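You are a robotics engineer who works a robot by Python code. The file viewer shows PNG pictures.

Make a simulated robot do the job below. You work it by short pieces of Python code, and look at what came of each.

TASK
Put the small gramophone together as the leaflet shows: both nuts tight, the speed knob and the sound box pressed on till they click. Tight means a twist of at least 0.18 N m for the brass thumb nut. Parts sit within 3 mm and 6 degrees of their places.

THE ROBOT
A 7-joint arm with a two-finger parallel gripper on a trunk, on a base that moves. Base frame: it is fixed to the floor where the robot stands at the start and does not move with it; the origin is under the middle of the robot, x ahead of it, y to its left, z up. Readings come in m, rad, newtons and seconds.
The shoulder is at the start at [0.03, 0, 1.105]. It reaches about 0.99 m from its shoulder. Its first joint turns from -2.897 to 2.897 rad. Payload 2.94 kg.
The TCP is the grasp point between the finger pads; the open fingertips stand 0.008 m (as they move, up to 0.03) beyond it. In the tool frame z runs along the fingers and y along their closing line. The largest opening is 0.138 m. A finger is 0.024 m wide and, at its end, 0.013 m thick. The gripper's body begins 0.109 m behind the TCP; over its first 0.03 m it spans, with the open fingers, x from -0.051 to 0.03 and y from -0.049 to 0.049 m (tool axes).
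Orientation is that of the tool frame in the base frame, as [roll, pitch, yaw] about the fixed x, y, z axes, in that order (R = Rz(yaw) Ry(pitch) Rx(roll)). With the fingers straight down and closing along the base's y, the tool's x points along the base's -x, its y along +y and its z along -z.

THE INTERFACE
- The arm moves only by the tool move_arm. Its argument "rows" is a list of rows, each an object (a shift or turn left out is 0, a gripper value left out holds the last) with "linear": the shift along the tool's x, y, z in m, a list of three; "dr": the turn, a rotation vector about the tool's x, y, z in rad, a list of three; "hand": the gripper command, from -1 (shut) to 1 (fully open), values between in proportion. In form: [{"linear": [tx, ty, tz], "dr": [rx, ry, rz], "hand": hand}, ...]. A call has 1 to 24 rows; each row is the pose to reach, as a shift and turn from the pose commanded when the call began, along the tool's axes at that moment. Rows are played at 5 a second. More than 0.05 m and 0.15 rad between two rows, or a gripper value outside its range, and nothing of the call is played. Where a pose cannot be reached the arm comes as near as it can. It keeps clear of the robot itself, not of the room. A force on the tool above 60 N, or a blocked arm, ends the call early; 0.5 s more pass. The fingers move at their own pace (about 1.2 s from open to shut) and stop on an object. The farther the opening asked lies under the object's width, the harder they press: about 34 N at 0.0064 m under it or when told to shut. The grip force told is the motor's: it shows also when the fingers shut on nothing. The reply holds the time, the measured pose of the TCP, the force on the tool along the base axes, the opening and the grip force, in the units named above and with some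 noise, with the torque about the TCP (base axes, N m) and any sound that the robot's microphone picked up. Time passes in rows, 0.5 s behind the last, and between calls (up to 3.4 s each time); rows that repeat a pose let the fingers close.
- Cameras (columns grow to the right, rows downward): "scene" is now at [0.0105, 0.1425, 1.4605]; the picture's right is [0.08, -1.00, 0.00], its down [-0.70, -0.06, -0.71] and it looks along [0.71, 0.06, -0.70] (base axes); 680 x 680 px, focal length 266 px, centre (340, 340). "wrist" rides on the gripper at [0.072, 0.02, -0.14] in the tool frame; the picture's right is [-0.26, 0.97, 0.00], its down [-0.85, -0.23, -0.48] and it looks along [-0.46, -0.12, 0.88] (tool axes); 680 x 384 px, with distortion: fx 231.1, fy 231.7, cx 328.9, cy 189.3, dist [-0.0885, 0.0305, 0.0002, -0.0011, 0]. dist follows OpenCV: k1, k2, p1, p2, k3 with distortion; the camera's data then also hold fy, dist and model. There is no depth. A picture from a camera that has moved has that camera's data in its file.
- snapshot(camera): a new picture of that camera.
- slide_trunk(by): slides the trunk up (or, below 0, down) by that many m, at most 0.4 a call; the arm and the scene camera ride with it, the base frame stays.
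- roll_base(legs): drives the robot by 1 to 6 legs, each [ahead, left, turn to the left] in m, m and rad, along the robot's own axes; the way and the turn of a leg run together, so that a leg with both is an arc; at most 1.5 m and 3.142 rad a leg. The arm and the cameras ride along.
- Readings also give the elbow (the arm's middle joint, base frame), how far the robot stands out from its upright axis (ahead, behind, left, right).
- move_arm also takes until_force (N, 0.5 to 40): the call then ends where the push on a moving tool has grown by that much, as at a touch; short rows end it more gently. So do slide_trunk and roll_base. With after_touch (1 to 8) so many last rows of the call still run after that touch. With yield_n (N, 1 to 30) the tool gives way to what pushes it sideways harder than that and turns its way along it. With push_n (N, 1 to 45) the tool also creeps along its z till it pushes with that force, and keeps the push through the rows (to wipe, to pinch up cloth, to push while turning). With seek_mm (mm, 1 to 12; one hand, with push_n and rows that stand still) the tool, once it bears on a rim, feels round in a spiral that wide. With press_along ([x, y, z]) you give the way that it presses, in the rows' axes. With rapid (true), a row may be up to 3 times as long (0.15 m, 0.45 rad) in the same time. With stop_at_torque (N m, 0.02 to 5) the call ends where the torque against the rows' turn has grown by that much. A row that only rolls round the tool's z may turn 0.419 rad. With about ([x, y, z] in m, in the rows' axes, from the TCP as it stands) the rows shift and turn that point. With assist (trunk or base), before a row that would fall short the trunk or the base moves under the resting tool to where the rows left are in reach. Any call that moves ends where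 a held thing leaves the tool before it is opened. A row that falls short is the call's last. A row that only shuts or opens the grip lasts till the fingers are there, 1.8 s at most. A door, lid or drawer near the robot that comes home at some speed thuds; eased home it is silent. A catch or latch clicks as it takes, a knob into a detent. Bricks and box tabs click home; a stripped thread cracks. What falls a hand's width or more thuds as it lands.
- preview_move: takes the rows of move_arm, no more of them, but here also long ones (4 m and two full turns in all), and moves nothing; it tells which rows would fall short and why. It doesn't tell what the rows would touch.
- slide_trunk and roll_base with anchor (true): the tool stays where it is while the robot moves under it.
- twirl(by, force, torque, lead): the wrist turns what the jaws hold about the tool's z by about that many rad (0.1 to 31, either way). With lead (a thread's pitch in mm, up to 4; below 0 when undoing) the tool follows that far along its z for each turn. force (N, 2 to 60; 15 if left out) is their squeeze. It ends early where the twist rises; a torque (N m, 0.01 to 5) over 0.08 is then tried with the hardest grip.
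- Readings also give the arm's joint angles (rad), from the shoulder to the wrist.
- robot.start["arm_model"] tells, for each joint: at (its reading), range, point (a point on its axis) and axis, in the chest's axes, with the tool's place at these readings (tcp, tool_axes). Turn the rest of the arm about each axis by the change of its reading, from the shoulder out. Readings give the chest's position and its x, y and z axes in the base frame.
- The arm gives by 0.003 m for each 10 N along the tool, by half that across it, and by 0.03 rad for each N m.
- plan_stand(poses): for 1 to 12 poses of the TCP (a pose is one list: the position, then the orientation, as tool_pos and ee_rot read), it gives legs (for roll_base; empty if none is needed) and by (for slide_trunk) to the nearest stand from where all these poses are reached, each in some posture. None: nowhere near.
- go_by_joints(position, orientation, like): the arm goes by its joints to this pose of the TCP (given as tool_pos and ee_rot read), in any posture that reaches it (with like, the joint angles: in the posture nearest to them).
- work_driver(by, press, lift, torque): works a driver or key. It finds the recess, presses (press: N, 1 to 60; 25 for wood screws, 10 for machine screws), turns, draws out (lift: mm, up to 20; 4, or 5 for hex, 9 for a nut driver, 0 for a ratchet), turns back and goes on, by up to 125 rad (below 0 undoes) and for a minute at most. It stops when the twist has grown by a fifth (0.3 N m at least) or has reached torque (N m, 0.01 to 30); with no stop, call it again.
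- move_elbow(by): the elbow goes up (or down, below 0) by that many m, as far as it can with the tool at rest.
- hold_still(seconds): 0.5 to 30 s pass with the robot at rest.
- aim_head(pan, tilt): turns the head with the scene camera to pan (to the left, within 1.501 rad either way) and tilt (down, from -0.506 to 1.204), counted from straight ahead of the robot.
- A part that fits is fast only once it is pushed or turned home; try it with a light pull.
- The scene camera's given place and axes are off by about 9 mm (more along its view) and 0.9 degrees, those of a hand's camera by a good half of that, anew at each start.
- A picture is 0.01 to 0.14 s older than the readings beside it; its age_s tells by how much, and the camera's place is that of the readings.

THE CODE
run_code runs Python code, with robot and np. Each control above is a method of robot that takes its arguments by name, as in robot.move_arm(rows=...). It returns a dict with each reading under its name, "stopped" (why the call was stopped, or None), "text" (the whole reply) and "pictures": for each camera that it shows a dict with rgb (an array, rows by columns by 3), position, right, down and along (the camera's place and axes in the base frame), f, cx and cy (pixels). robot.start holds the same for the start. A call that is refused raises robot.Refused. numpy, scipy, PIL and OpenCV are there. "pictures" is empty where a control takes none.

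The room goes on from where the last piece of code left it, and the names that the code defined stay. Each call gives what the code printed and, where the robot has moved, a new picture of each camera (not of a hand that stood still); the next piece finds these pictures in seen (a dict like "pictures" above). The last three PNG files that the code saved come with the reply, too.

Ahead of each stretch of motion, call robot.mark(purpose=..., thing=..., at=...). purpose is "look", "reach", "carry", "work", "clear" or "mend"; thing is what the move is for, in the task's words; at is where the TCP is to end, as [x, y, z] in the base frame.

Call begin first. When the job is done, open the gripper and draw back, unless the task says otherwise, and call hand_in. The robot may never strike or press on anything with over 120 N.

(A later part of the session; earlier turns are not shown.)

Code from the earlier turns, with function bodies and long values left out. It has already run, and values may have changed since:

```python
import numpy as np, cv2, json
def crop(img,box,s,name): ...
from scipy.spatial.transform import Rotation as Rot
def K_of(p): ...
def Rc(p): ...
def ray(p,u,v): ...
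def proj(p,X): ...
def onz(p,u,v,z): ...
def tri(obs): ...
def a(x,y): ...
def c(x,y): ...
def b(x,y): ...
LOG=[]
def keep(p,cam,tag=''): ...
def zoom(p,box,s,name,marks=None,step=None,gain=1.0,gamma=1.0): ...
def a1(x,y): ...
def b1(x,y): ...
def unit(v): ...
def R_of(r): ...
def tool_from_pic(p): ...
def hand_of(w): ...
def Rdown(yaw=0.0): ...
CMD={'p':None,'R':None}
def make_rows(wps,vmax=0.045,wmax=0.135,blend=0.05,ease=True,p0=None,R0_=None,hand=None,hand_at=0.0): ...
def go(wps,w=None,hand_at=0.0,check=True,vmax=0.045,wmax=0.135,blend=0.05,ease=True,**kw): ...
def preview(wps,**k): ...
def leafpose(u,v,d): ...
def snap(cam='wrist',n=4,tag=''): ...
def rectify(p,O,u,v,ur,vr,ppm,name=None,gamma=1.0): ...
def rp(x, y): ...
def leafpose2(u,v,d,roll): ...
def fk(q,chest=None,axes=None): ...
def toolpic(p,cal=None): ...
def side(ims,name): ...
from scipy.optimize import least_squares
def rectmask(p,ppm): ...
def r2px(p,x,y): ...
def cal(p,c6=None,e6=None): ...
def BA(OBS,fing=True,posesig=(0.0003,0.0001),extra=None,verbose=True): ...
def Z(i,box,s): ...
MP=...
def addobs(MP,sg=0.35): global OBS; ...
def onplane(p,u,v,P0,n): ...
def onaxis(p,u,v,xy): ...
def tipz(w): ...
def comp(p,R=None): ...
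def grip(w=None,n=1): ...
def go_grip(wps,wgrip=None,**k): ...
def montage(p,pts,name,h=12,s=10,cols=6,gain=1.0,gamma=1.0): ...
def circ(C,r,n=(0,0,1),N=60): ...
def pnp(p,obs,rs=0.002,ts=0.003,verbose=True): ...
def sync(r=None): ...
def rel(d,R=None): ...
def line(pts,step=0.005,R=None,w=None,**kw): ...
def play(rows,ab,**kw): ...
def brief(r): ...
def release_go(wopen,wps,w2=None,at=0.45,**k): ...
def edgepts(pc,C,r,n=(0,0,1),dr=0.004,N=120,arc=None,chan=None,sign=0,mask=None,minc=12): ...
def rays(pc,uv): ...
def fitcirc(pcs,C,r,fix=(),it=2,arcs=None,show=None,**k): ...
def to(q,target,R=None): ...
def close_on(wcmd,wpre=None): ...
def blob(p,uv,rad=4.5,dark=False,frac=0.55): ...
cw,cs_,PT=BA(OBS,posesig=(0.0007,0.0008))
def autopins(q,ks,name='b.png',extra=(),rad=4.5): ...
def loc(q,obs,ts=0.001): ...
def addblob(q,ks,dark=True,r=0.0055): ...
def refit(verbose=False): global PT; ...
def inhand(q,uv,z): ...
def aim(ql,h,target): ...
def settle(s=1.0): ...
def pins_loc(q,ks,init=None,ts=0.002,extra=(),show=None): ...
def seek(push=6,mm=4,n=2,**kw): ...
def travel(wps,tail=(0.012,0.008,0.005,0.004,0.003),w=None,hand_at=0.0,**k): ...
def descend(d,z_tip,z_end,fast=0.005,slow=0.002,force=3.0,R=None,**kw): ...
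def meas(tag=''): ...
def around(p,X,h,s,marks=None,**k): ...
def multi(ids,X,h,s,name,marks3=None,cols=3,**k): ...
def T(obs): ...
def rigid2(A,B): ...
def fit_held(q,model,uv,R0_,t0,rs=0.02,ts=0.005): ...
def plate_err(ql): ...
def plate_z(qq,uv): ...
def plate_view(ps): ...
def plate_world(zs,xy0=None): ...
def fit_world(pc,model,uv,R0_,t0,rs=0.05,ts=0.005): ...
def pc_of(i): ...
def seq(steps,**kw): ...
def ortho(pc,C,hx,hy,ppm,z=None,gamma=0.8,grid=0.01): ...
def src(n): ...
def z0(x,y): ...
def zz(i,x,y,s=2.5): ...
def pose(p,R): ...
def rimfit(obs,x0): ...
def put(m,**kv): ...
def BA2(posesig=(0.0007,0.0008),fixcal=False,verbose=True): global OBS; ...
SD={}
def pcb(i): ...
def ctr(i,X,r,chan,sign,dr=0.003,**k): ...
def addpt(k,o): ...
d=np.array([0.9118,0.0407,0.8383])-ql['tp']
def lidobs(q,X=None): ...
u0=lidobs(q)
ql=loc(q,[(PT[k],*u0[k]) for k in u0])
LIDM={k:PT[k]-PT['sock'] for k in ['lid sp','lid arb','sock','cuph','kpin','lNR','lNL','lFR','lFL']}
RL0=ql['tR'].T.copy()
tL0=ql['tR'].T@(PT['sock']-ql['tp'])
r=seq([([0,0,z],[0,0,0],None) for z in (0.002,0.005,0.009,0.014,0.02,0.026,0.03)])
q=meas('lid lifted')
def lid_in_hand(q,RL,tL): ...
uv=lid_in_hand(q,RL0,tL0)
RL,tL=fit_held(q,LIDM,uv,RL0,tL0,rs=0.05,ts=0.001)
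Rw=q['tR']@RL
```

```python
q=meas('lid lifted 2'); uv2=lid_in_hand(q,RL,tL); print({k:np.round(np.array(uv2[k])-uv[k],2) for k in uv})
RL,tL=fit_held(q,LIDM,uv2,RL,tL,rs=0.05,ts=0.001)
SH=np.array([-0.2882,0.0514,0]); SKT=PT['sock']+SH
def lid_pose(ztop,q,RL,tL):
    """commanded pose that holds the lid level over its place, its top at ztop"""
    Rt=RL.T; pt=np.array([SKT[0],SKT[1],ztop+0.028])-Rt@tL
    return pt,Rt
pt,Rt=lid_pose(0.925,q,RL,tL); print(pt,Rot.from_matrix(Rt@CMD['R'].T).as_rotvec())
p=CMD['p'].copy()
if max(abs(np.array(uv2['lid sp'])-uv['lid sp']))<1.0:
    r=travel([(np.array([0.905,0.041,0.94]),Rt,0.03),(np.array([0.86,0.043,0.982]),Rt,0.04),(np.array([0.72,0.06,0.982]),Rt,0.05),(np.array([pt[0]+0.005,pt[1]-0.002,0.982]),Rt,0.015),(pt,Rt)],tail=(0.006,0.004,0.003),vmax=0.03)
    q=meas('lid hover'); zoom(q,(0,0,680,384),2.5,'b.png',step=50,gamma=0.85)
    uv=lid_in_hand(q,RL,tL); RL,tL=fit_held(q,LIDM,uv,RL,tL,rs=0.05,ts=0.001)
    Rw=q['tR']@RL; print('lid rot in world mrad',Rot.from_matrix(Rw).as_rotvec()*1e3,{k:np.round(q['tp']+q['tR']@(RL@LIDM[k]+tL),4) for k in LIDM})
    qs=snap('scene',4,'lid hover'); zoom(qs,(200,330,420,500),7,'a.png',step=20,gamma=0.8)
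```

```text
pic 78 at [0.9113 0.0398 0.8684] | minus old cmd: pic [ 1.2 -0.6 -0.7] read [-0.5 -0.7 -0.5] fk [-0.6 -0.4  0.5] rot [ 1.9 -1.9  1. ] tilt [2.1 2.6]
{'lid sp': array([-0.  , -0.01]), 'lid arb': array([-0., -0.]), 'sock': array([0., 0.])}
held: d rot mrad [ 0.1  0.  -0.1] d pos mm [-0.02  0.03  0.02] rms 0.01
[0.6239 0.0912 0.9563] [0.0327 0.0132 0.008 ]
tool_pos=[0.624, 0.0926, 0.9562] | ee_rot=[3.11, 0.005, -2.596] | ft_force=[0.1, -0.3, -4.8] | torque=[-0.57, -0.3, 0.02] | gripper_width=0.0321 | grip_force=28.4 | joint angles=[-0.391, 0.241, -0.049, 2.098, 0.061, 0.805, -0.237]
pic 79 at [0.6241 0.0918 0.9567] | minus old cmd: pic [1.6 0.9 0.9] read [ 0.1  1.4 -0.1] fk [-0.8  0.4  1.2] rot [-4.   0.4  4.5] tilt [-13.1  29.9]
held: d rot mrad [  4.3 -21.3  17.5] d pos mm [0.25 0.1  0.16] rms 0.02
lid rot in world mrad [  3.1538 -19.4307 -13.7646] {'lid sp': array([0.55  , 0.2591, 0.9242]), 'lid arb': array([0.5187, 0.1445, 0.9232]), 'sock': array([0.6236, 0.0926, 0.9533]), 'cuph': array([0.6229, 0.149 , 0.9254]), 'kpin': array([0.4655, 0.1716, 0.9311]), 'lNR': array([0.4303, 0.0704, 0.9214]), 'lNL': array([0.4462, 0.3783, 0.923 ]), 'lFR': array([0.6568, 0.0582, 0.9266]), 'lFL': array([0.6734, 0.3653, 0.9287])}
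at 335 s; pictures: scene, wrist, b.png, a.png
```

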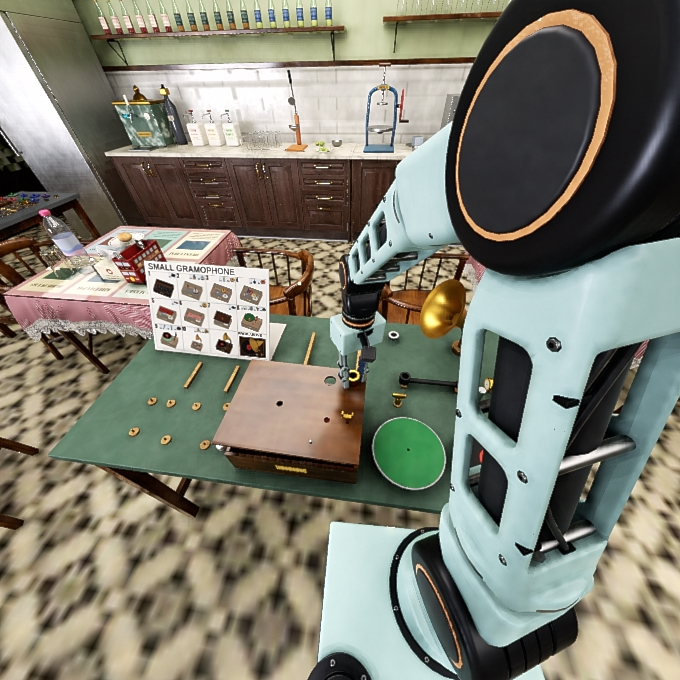

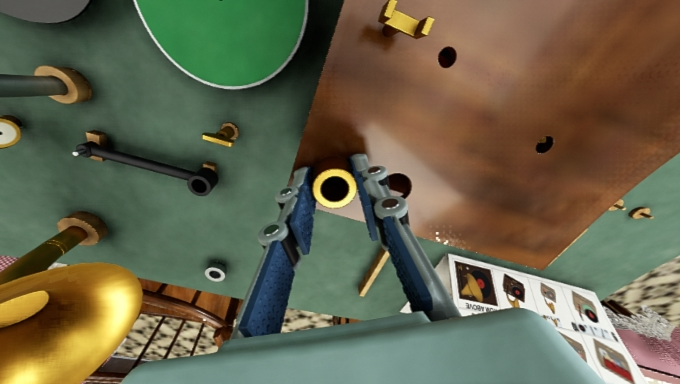

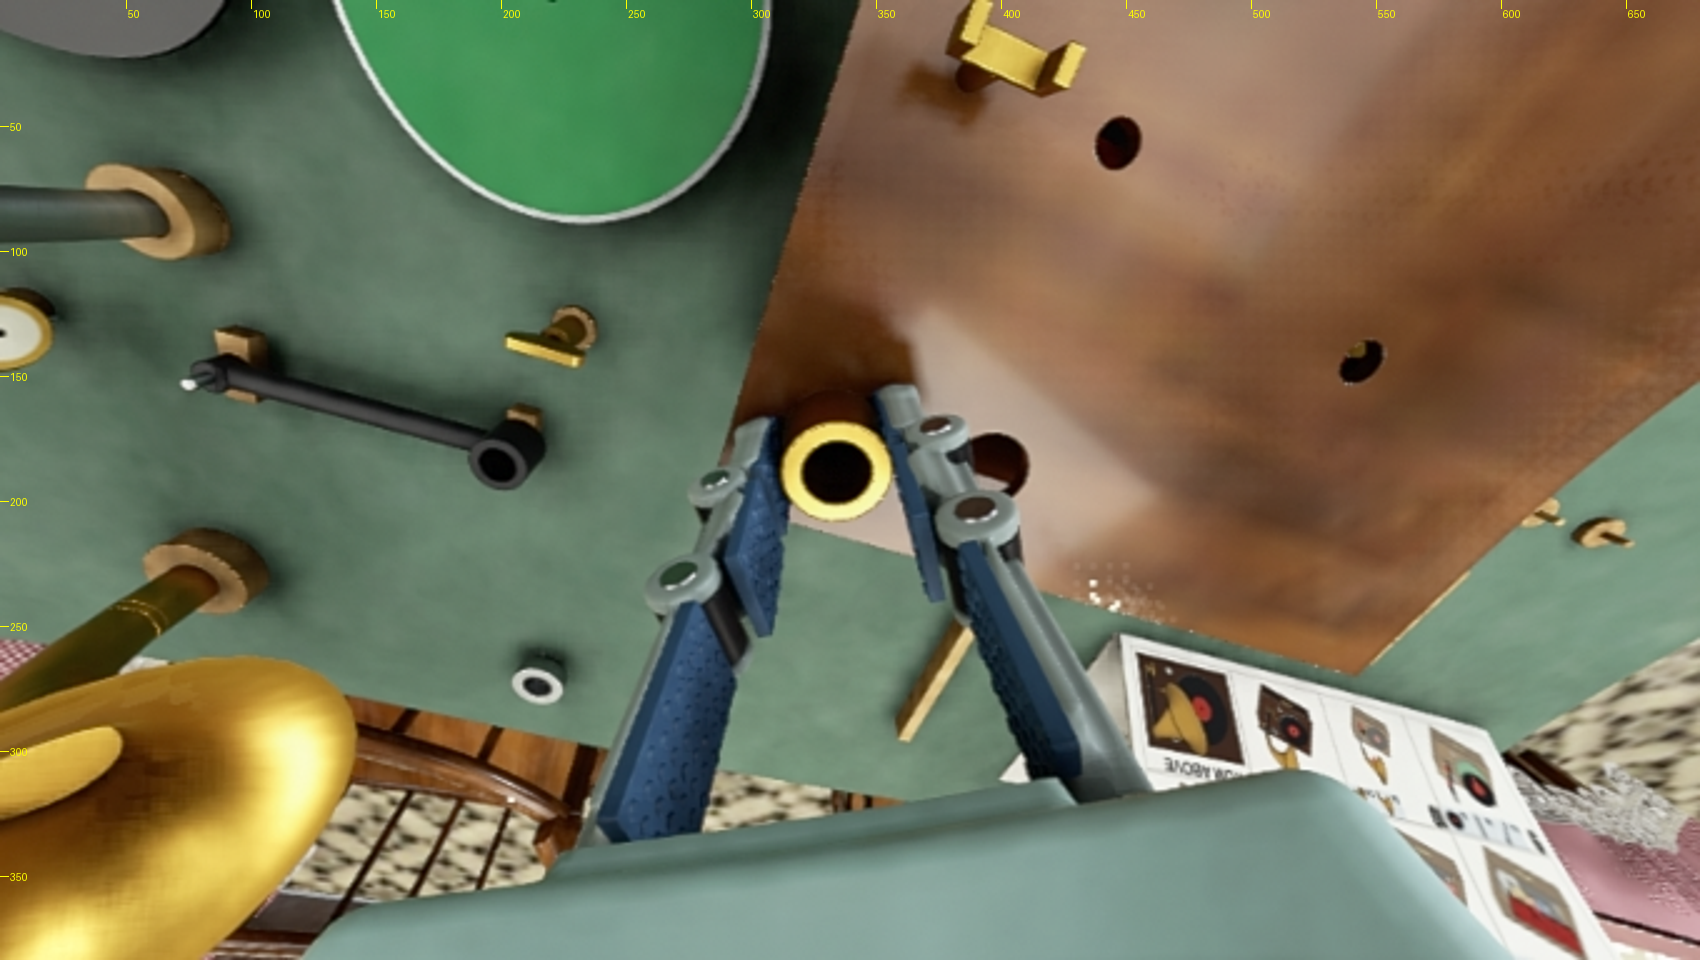

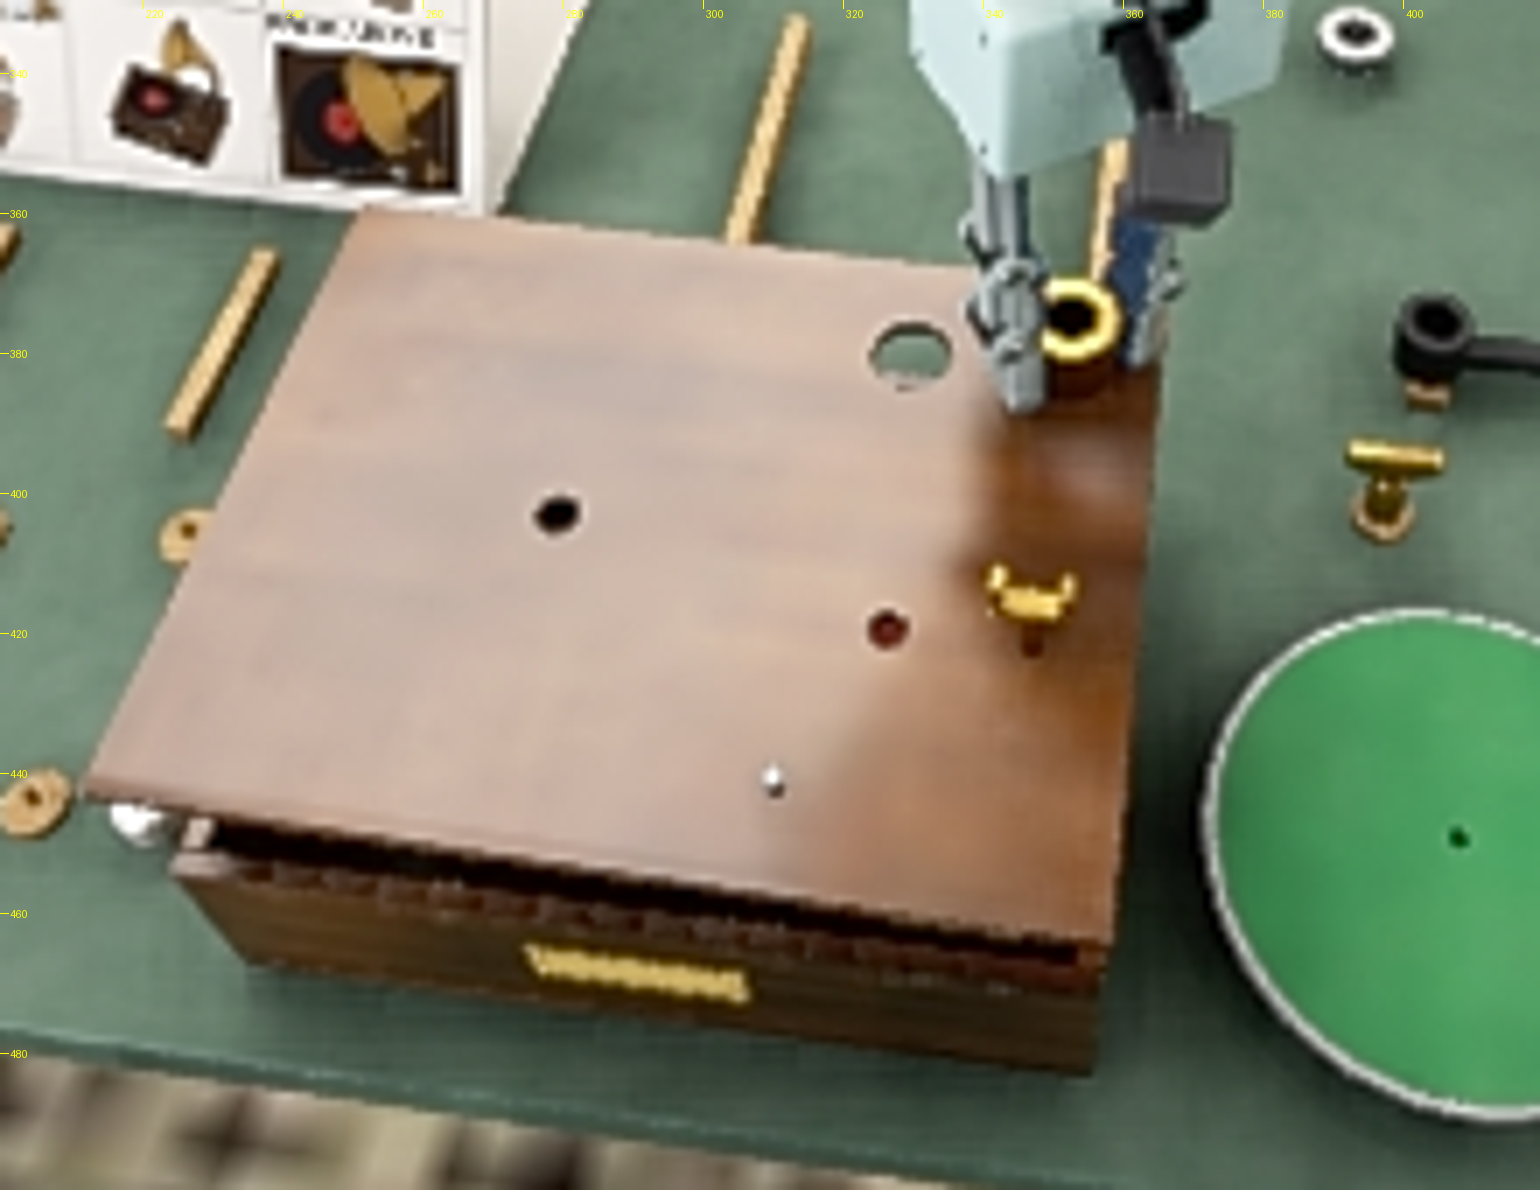

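```python
addpt('prongR',zz(75,928,48));addpt('prongL',zz(75,1008,80))
addpt('prongR',(36,30+845/10-.5,120+250/10-.5));addpt('prongL',(36,30+967/10-.5,120+423/10-.5))
addpt('prongR',zz(68,1146,528));addpt('prongL',zz(68,1181,521))
addpt('prongL',zz(76,1062,57))
for k in u0: addpt(k,(76,*u0[k]))
addpt('lFL',zz(76,1386,674))
BA2(verbose=75)
for k in ('prongR','prongL'): print(k,PT[k],SD[k]); 
LIDM={k:PT[k]-PT['sock'] for k in ['lid sp','lid arb','sock','cuph','kpin','lNR','lNL','lFR','lFL','prongR','prongL']}
W={k:q['tp']+q['tR']@(RL@LIDM[k]+tL) for k in LIDM}
for k in ('ring','apin','cup','sbc','tt'): W[k]=PT[k]
m79=montage(q,W,'a.png',h=15,s=10,gamma=0.8)
W2=dict(W); W2['cNL']=PT['cNL'];W2['cNR']=PT['cNR']
m80=montage(qs,W2,'b.png',h=7,s=20,gamma=0.8,cols=7)
```

```text
cal change [ 0.04  0.05 -0.01 -0.02  0.03  0.01 -0.07 -0.07  0.    0.06 -0.06  0.07]
75 7 rms 0.09 worst lFL 0.2 [ 0.1 -0.1  0.  -0.3  0.1  0.4]
76 5 rms 0.09 worst prongL 0.2 [-0.2  0.   0.2 -0.7  0.4 -0.1]
prongR [0.8035 0.0346 0.8482] [0.0004 0.0003 0.0007]
prongL [0.8042 0.056  0.8484] [0.0004 0.0003 0.0007]
at 335 s; pictures: a.png, b.png
```

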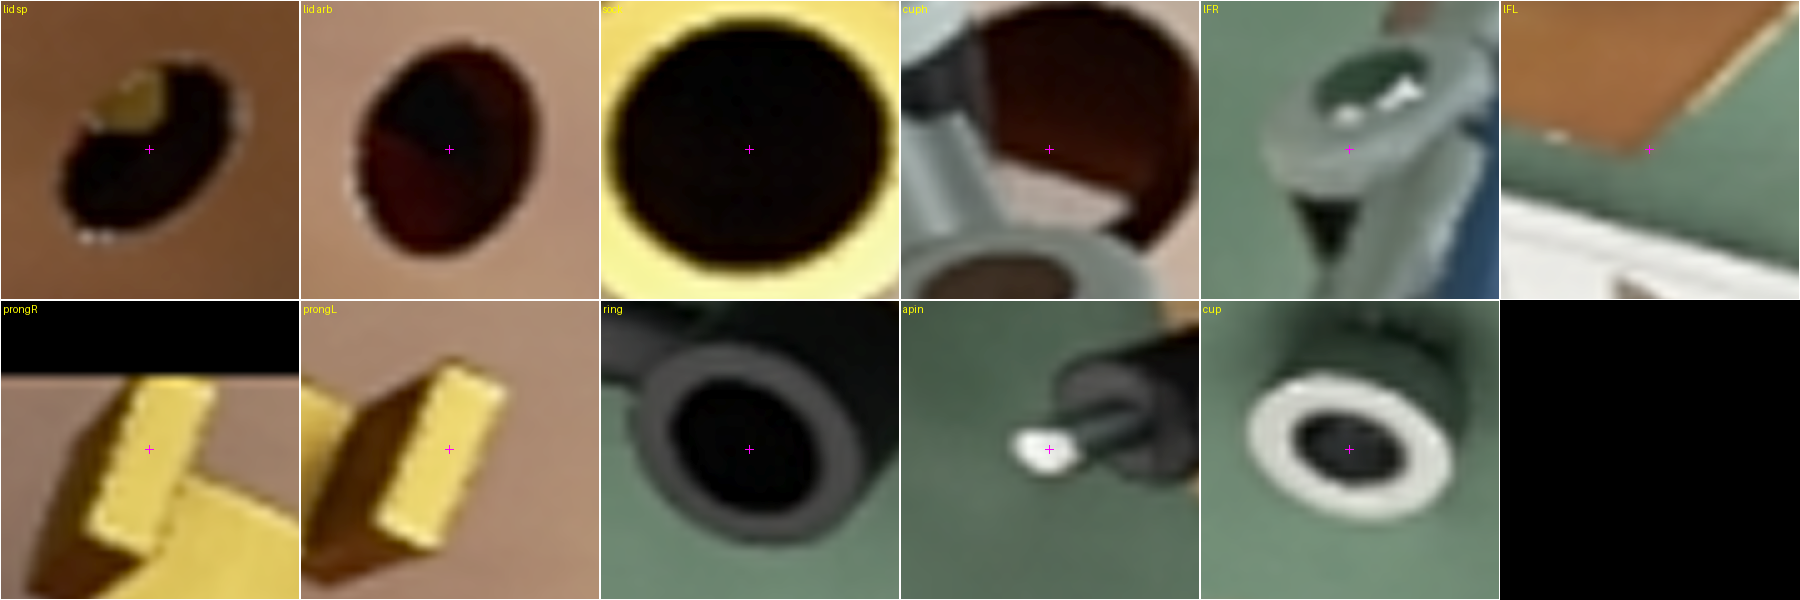

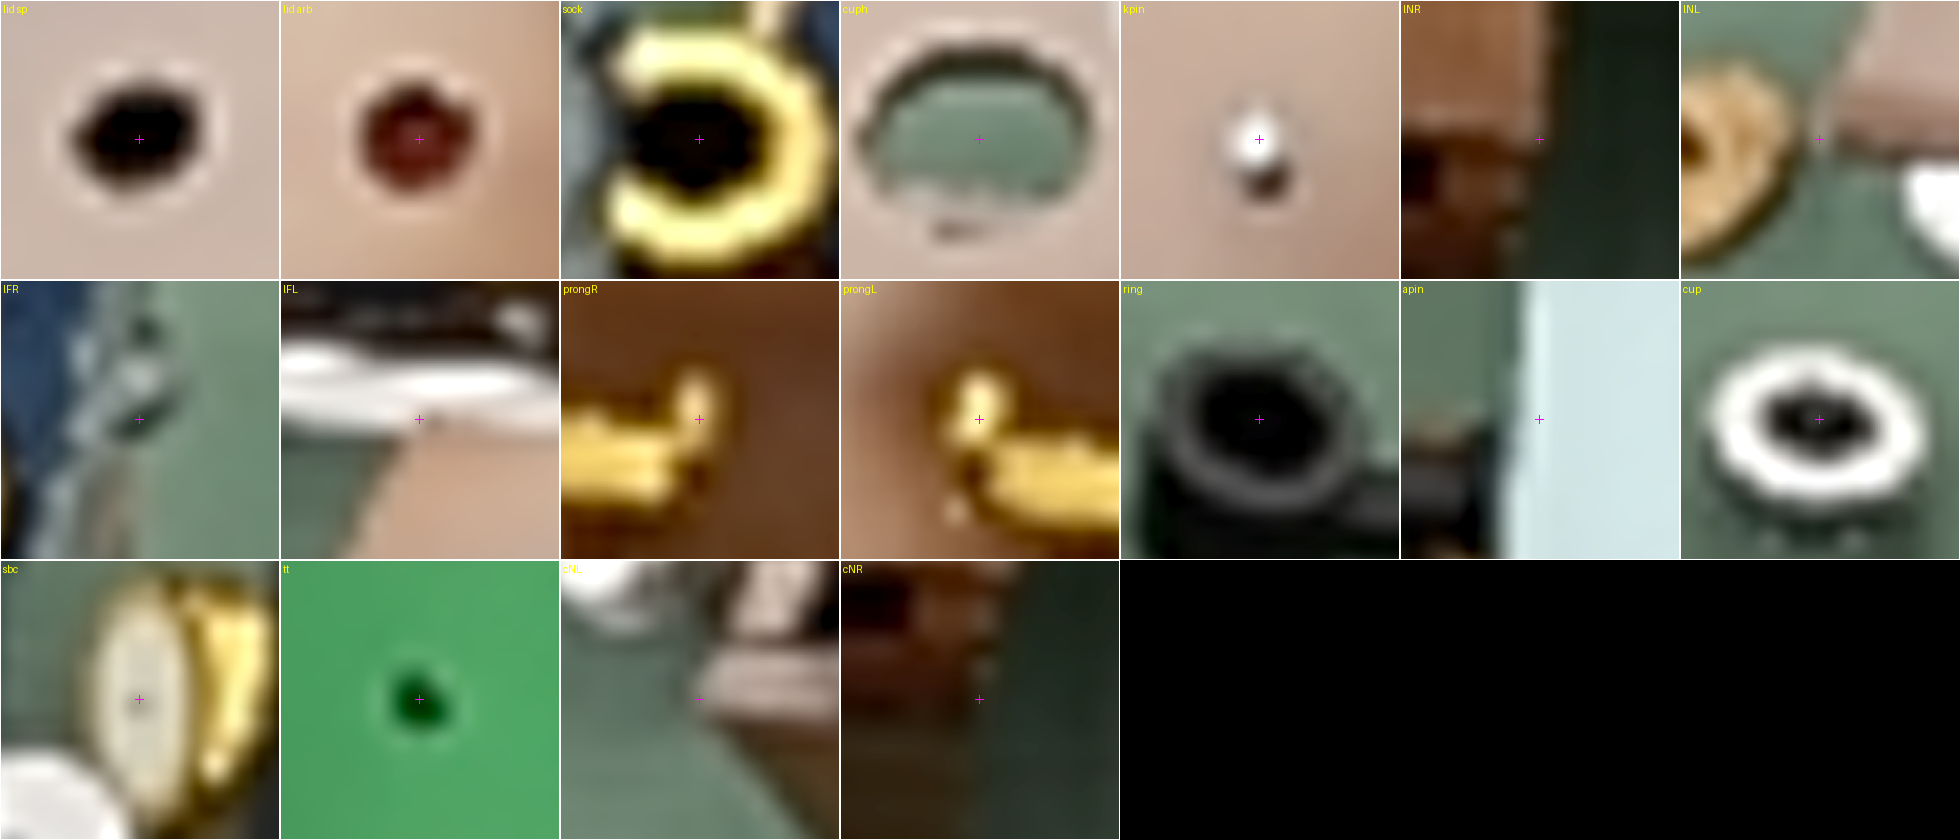

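```python
ql=loc(q,[(PT['ring'],*m79('ring',746,446)[1:]),(PT['apin'],*m79('apin',1044,451)[1:]),(PT['cup'],*m79('cup',1350,448)[1:])])
sc=pnp(qs,[(PT['ring'],*m80('ring',1261,422)[1:]),(PT['cup'],*m80('cup',1818,422)[1:]),(PT['tt'],*m80('tt',419,701)[1:]),(PT['sbc'],*m80('sbc',139,701)[1:])],rs=0.0007,ts=0.0007,verbose=False)
def fit_multi(views,model,R0_,t0,rs=0.05,ts=0.005):
    def f(e):
        R=Rot.from_rotvec(e[:3]).as_matrix()@R0_;res=[]
        for pc,uv in views: res.append(((proj(pc,np.array([model[k] for k in uv])@R.T+t0+e[3:])-np.array(list(uv.values())))/0.3).ravel())
        return np.r_[np.concatenate(res),e[:3]/rs,e[3:]/ts]
    s=least_squares(f,np.zeros(6),x_scale=1e-3,loss='soft_l1');e=s.x;print('rms px',np.round(0.3*np.sqrt(np.mean(s.fun[:-6]**2)),2))
    return Rot.from_rotvec(e[:3]).as_matrix()@R0_,t0+e[3:]
uvw=dict(uv);uvw['prongL']=m79('prongL',443,457)[1:];uvw['lFL']=m79('lFL',1637,159)[1:]
uvs={'lid sp':m80('lid sp',137,136)[1:],'lid arb':m80('lid arb',416,138)[1:],'kpin':m80('kpin',1255,140)[1:],'sock':m80('sock',695,143)[1:],'cuph':m80('cuph',974,135)[1:]}
Rw,tw=fit_multi([(ql['pc'],uvw),(sc,uvs)],LIDM,q['tR']@RL,q['tp']+q['tR']@tL)
print(Rot.from_matrix(Rw).as_rotvec()*1e3,tw)
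for k,kk in (('lid sp','spt'),('lid arb','arb')): print(k,Rw@LIDM[k]+tw,PT[kk])
RL,tL=ql['tR'].T@Rw,ql['tR'].T@(tw-ql['tp'])
pt,Rt=lid_pose(0.925,q,RL,tL); print(pt-ql['tp'],Rot.from_matrix(Rt@ql['tR'].T).as_rotvec())
```

```text
pnp tool [0.6243 0.0921 0.9566] tilt [-13.   30.1] vs reported [ 0.2   0.33 -0.11] rms px 0.18
rms px 0.27
[  5.7082 -18.5822 -15.4779] [0.624  0.0929 0.9527]
lid sp [0.5506 0.2594 0.9242] [0.5475 0.2579 0.9058]
lid arb [0.519 0.145 0.923] [0.5173 0.142  0.8975]
[-0.0003 -0.0007  0.0003] [-0.0057  0.0186  0.0155]
at 335 s; pictures: none, as the robot has not moved
```

```python
dR=Rt@ql['tR'].T; d=(pt-ql['tp'])
p0=CMD['p'].copy(); rv=Rot.from_matrix(dR).as_rotvec()
st=[([d[0]*f,d[1]*f,z],rv*f,None) for f,z in [(0.4,-0.002),(0.8,-0.005),(1,-0.008),(1,-0.011),(1,-0.014),(1,-0.017),(1,-0.020),(1,-0.023),(1,-0.026),(1,-0.028)]]
r=seq(st,until_force=2.5)
q=meas('lid on tips'); zoom(q,(400,20,600,180),8,'b.png',step=20,gamma=0.85)
W={k:q['tp']+q['tR']@(RL@LIDM[k]+tL) for k in LIDM}
for k in ('ring','apin','cup','spt','arb'): W[k]=PT[k]
m81=montage(q,W,'a.png',h=15,s=10,gamma=0.8)
print({k:np.round(W[k],4) for k in LIDM})
```

```text
tool_pos=[0.6238, 0.0902, 0.9296] | ee_rot=[3.101, -0.008, -2.58] | ft_force=[-0.1, -0.2, -4.9] | torque=[-0.51, -0.32, 0.0] | gripper_width=0.0321 | grip_force=28.1 | joint angles=[-0.379, 0.302, -0.044, 2.11, 0.075, 0.749, -0.274]
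pic 81 at [0.624  0.0907 0.929 ] | minus old cmd: pic [ 1.6 -0.1 -1.2] read [-0.  -0.9  0.9] fk [-0.7 -0.7  1.5] rot [ 4.8 -1.2  2.8] tilt [-30.7  31.4]
{'lid sp': array([0.5472, 0.2569, 0.8981]), 'lid arb': array([0.5174, 0.142 , 0.8972]), 'sock': array([0.6236, 0.0915, 0.925 ]), 'cuph': array([0.6216, 0.1479, 0.8974]), 'kpin': array([0.4642, 0.1684, 0.9061]), 'lNR': array([0.4301, 0.0667, 0.8966]), 'lNL': array([0.442 , 0.3748, 0.8993]), 'lFR': array([0.6568, 0.0577, 0.8977]), 'lFL': array([0.6688, 0.3645, 0.901 ]), 'prongR': array([0.5152, 0.0852, 0.9372]), 'prongL': array([0.516 , 0.1066, 0.9376])}
at 337 s; pictures: scene, wrist, b.png, a.png
```

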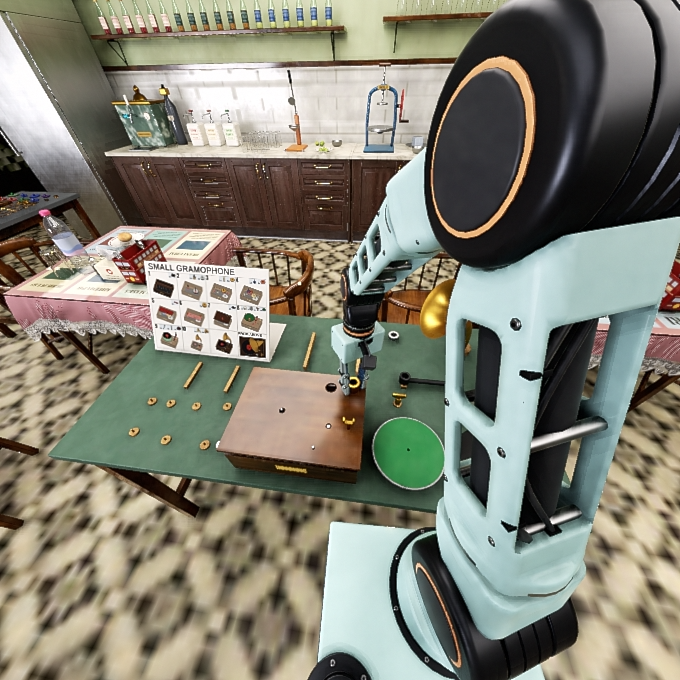

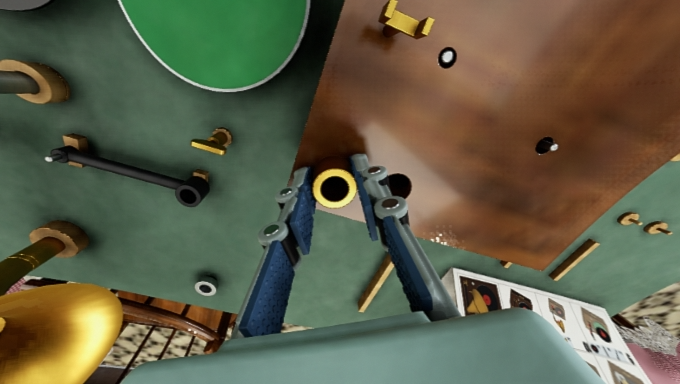

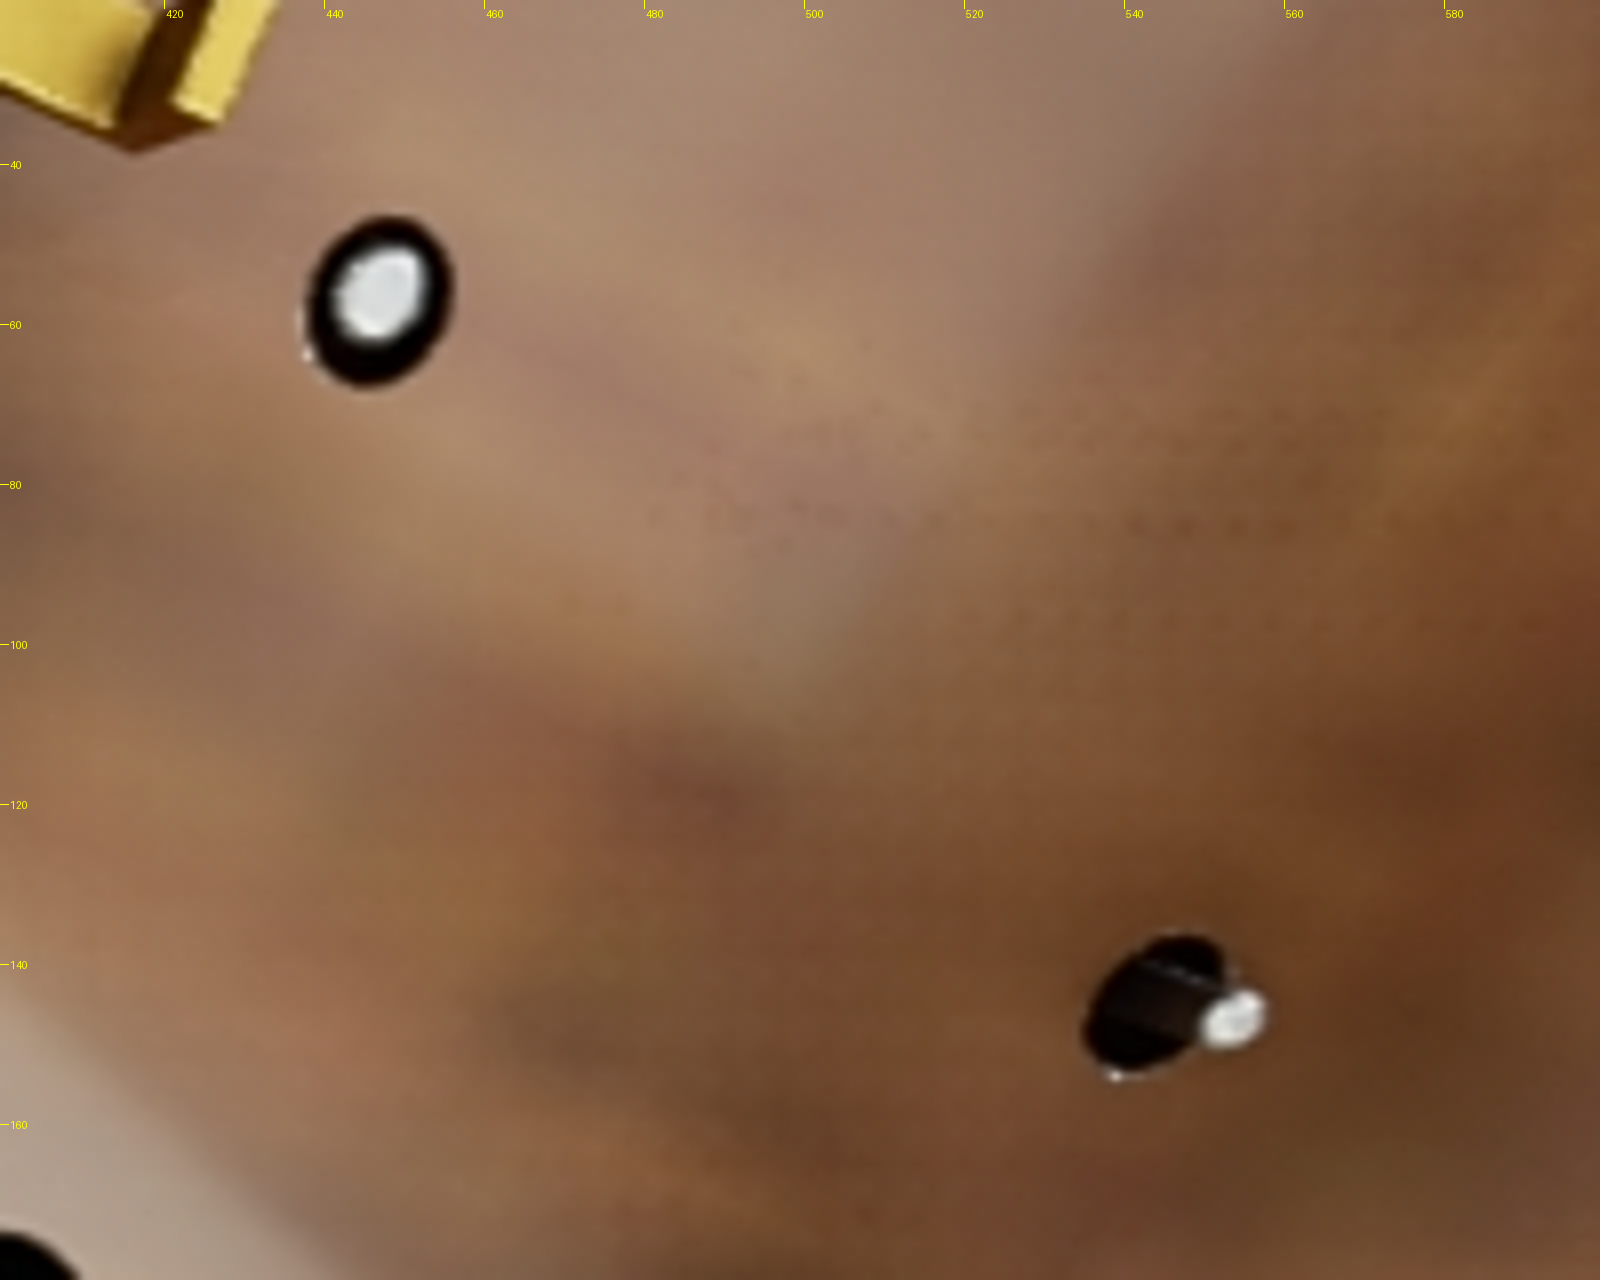

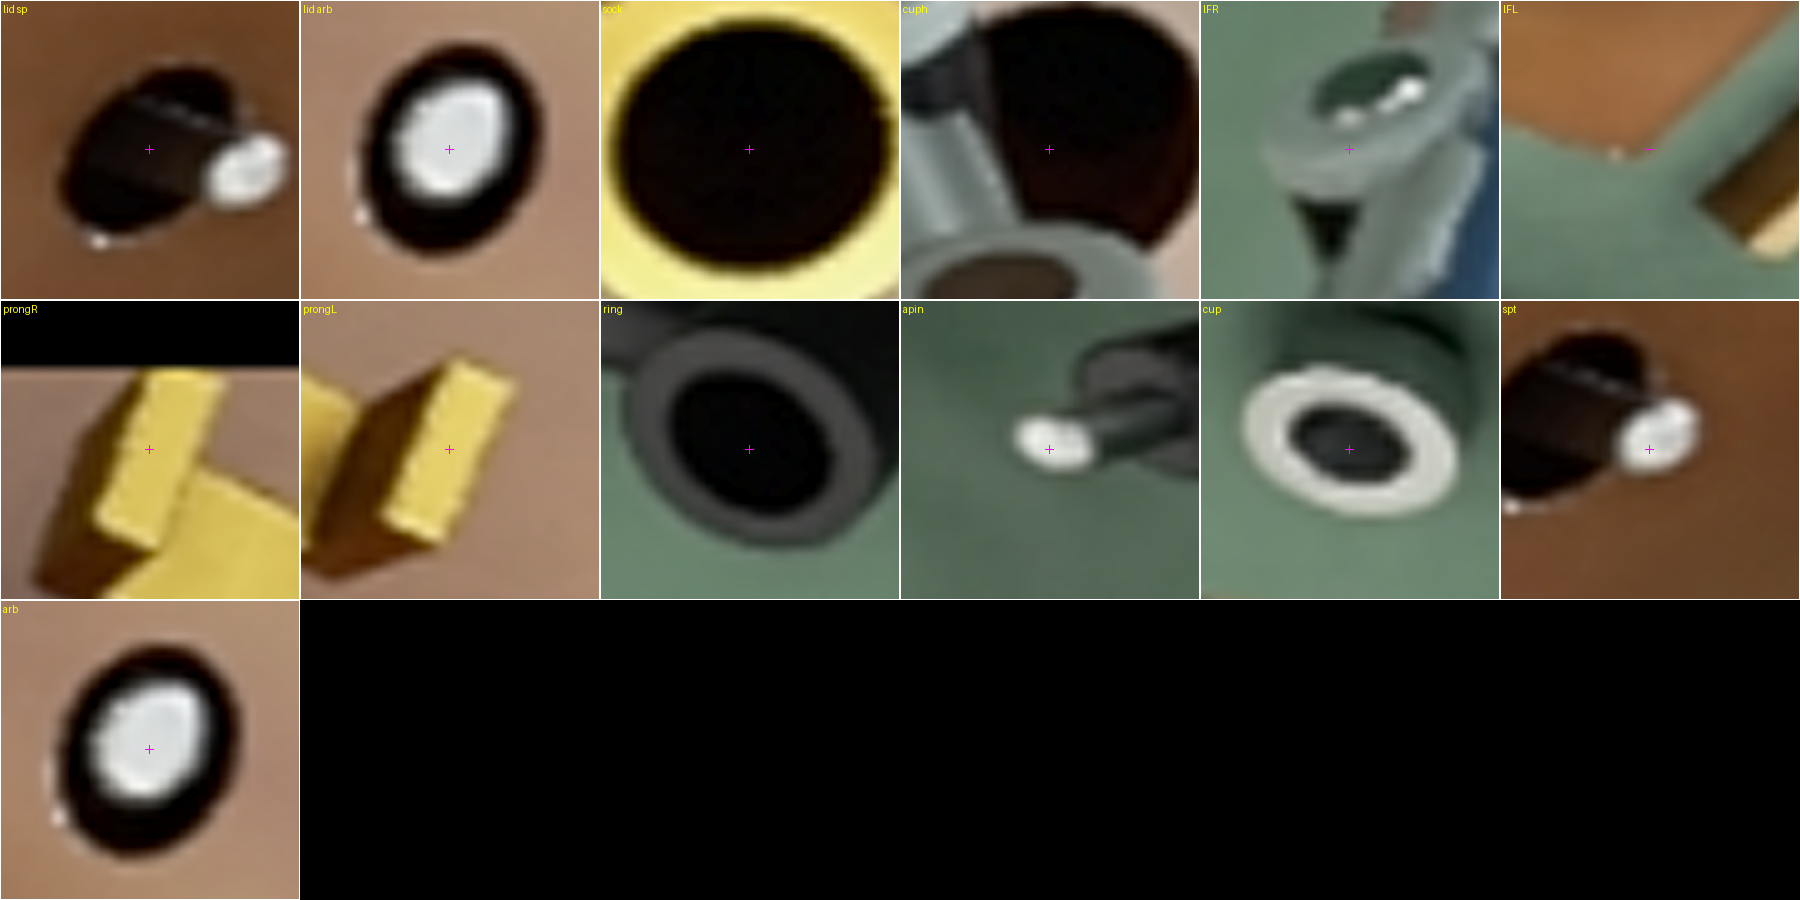

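```python
st=[([-0.0004,0.0004,z],[0,0,0],None) for z in (-0.003,-0.007,-0.011,-0.014,-0.017,-0.020,-0.022,-0.024,-0.026,-0.0275,-0.029,-0.0305,-0.032,-0.0335)]
r=seq(st,until_force=5.0)
r=settle(0.5); print(r['torque'])
q=meas('lid down'); zoom(q,(0,0,680,384),2.5,'b.png',step=50,gamma=0.85)
W={k:q['tp']+q['tR']@(RL@LIDM[k]+tL) for k in LIDM}
for k in ('ring','apin','cup','spt','arb'): W[k]=PT[k]
m82=montage(q,W,'a.png',h=15,s=10,gamma=0.8)
print({k:np.round(W[k],4) for k in LIDM})
```

```text
tool_pos=[0.6236, 0.0917, 0.9048] | ee_rot=[3.101, -0.009, -2.58] | ft_force=[0.2, 1.9, -3.2] | torque=[-0.58, -0.33, 0.02] | gripper_width=0.0321 | grip_force=28.4 | joint angles=[-0.377, 0.353, -0.04, 2.124, 0.082, 0.684, -0.281]
   >> stopped in row 10: the force on the tool changed by as much as was asked; the commanded pose now lies on the row's line, as far along as the tool got
settled by [0. 0. 0.] force [0.2, 0.9, -1.1] [-0.37, 0.66, -2.72]
[-0.52, -0.28, -0.03]
pic 82 at [0.624  0.0911 0.9045] | minus old cmd: pic [ 2.  -0.6 -0.8] read [-0.   0.6  0.8] fk [-0.1  0.2  2.4] rot [-0.4  0.5  2.1] tilt [-32.   27.6]
{'lid sp': array([0.5471, 0.2572, 0.8731]), 'lid arb': array([0.5173, 0.1423, 0.8727]), 'sock': array([0.6236, 0.0919, 0.9005]), 'cuph': array([0.6216, 0.1482, 0.8727]), 'kpin': array([0.4641, 0.1687, 0.8815]), 'lNR': array([0.4301, 0.067 , 0.8725]), 'lNL': array([0.4419, 0.3751, 0.874 ]), 'lFR': array([0.6567, 0.058 , 0.8733]), 'lFL': array([0.6687, 0.3649, 0.8754]), 'prongR': array([0.5152, 0.0856, 0.9129]), 'prongL': array([0.516 , 0.107 , 0.9132])}
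at 340 s; pictures: scene, wrist, b.png, a.png
```

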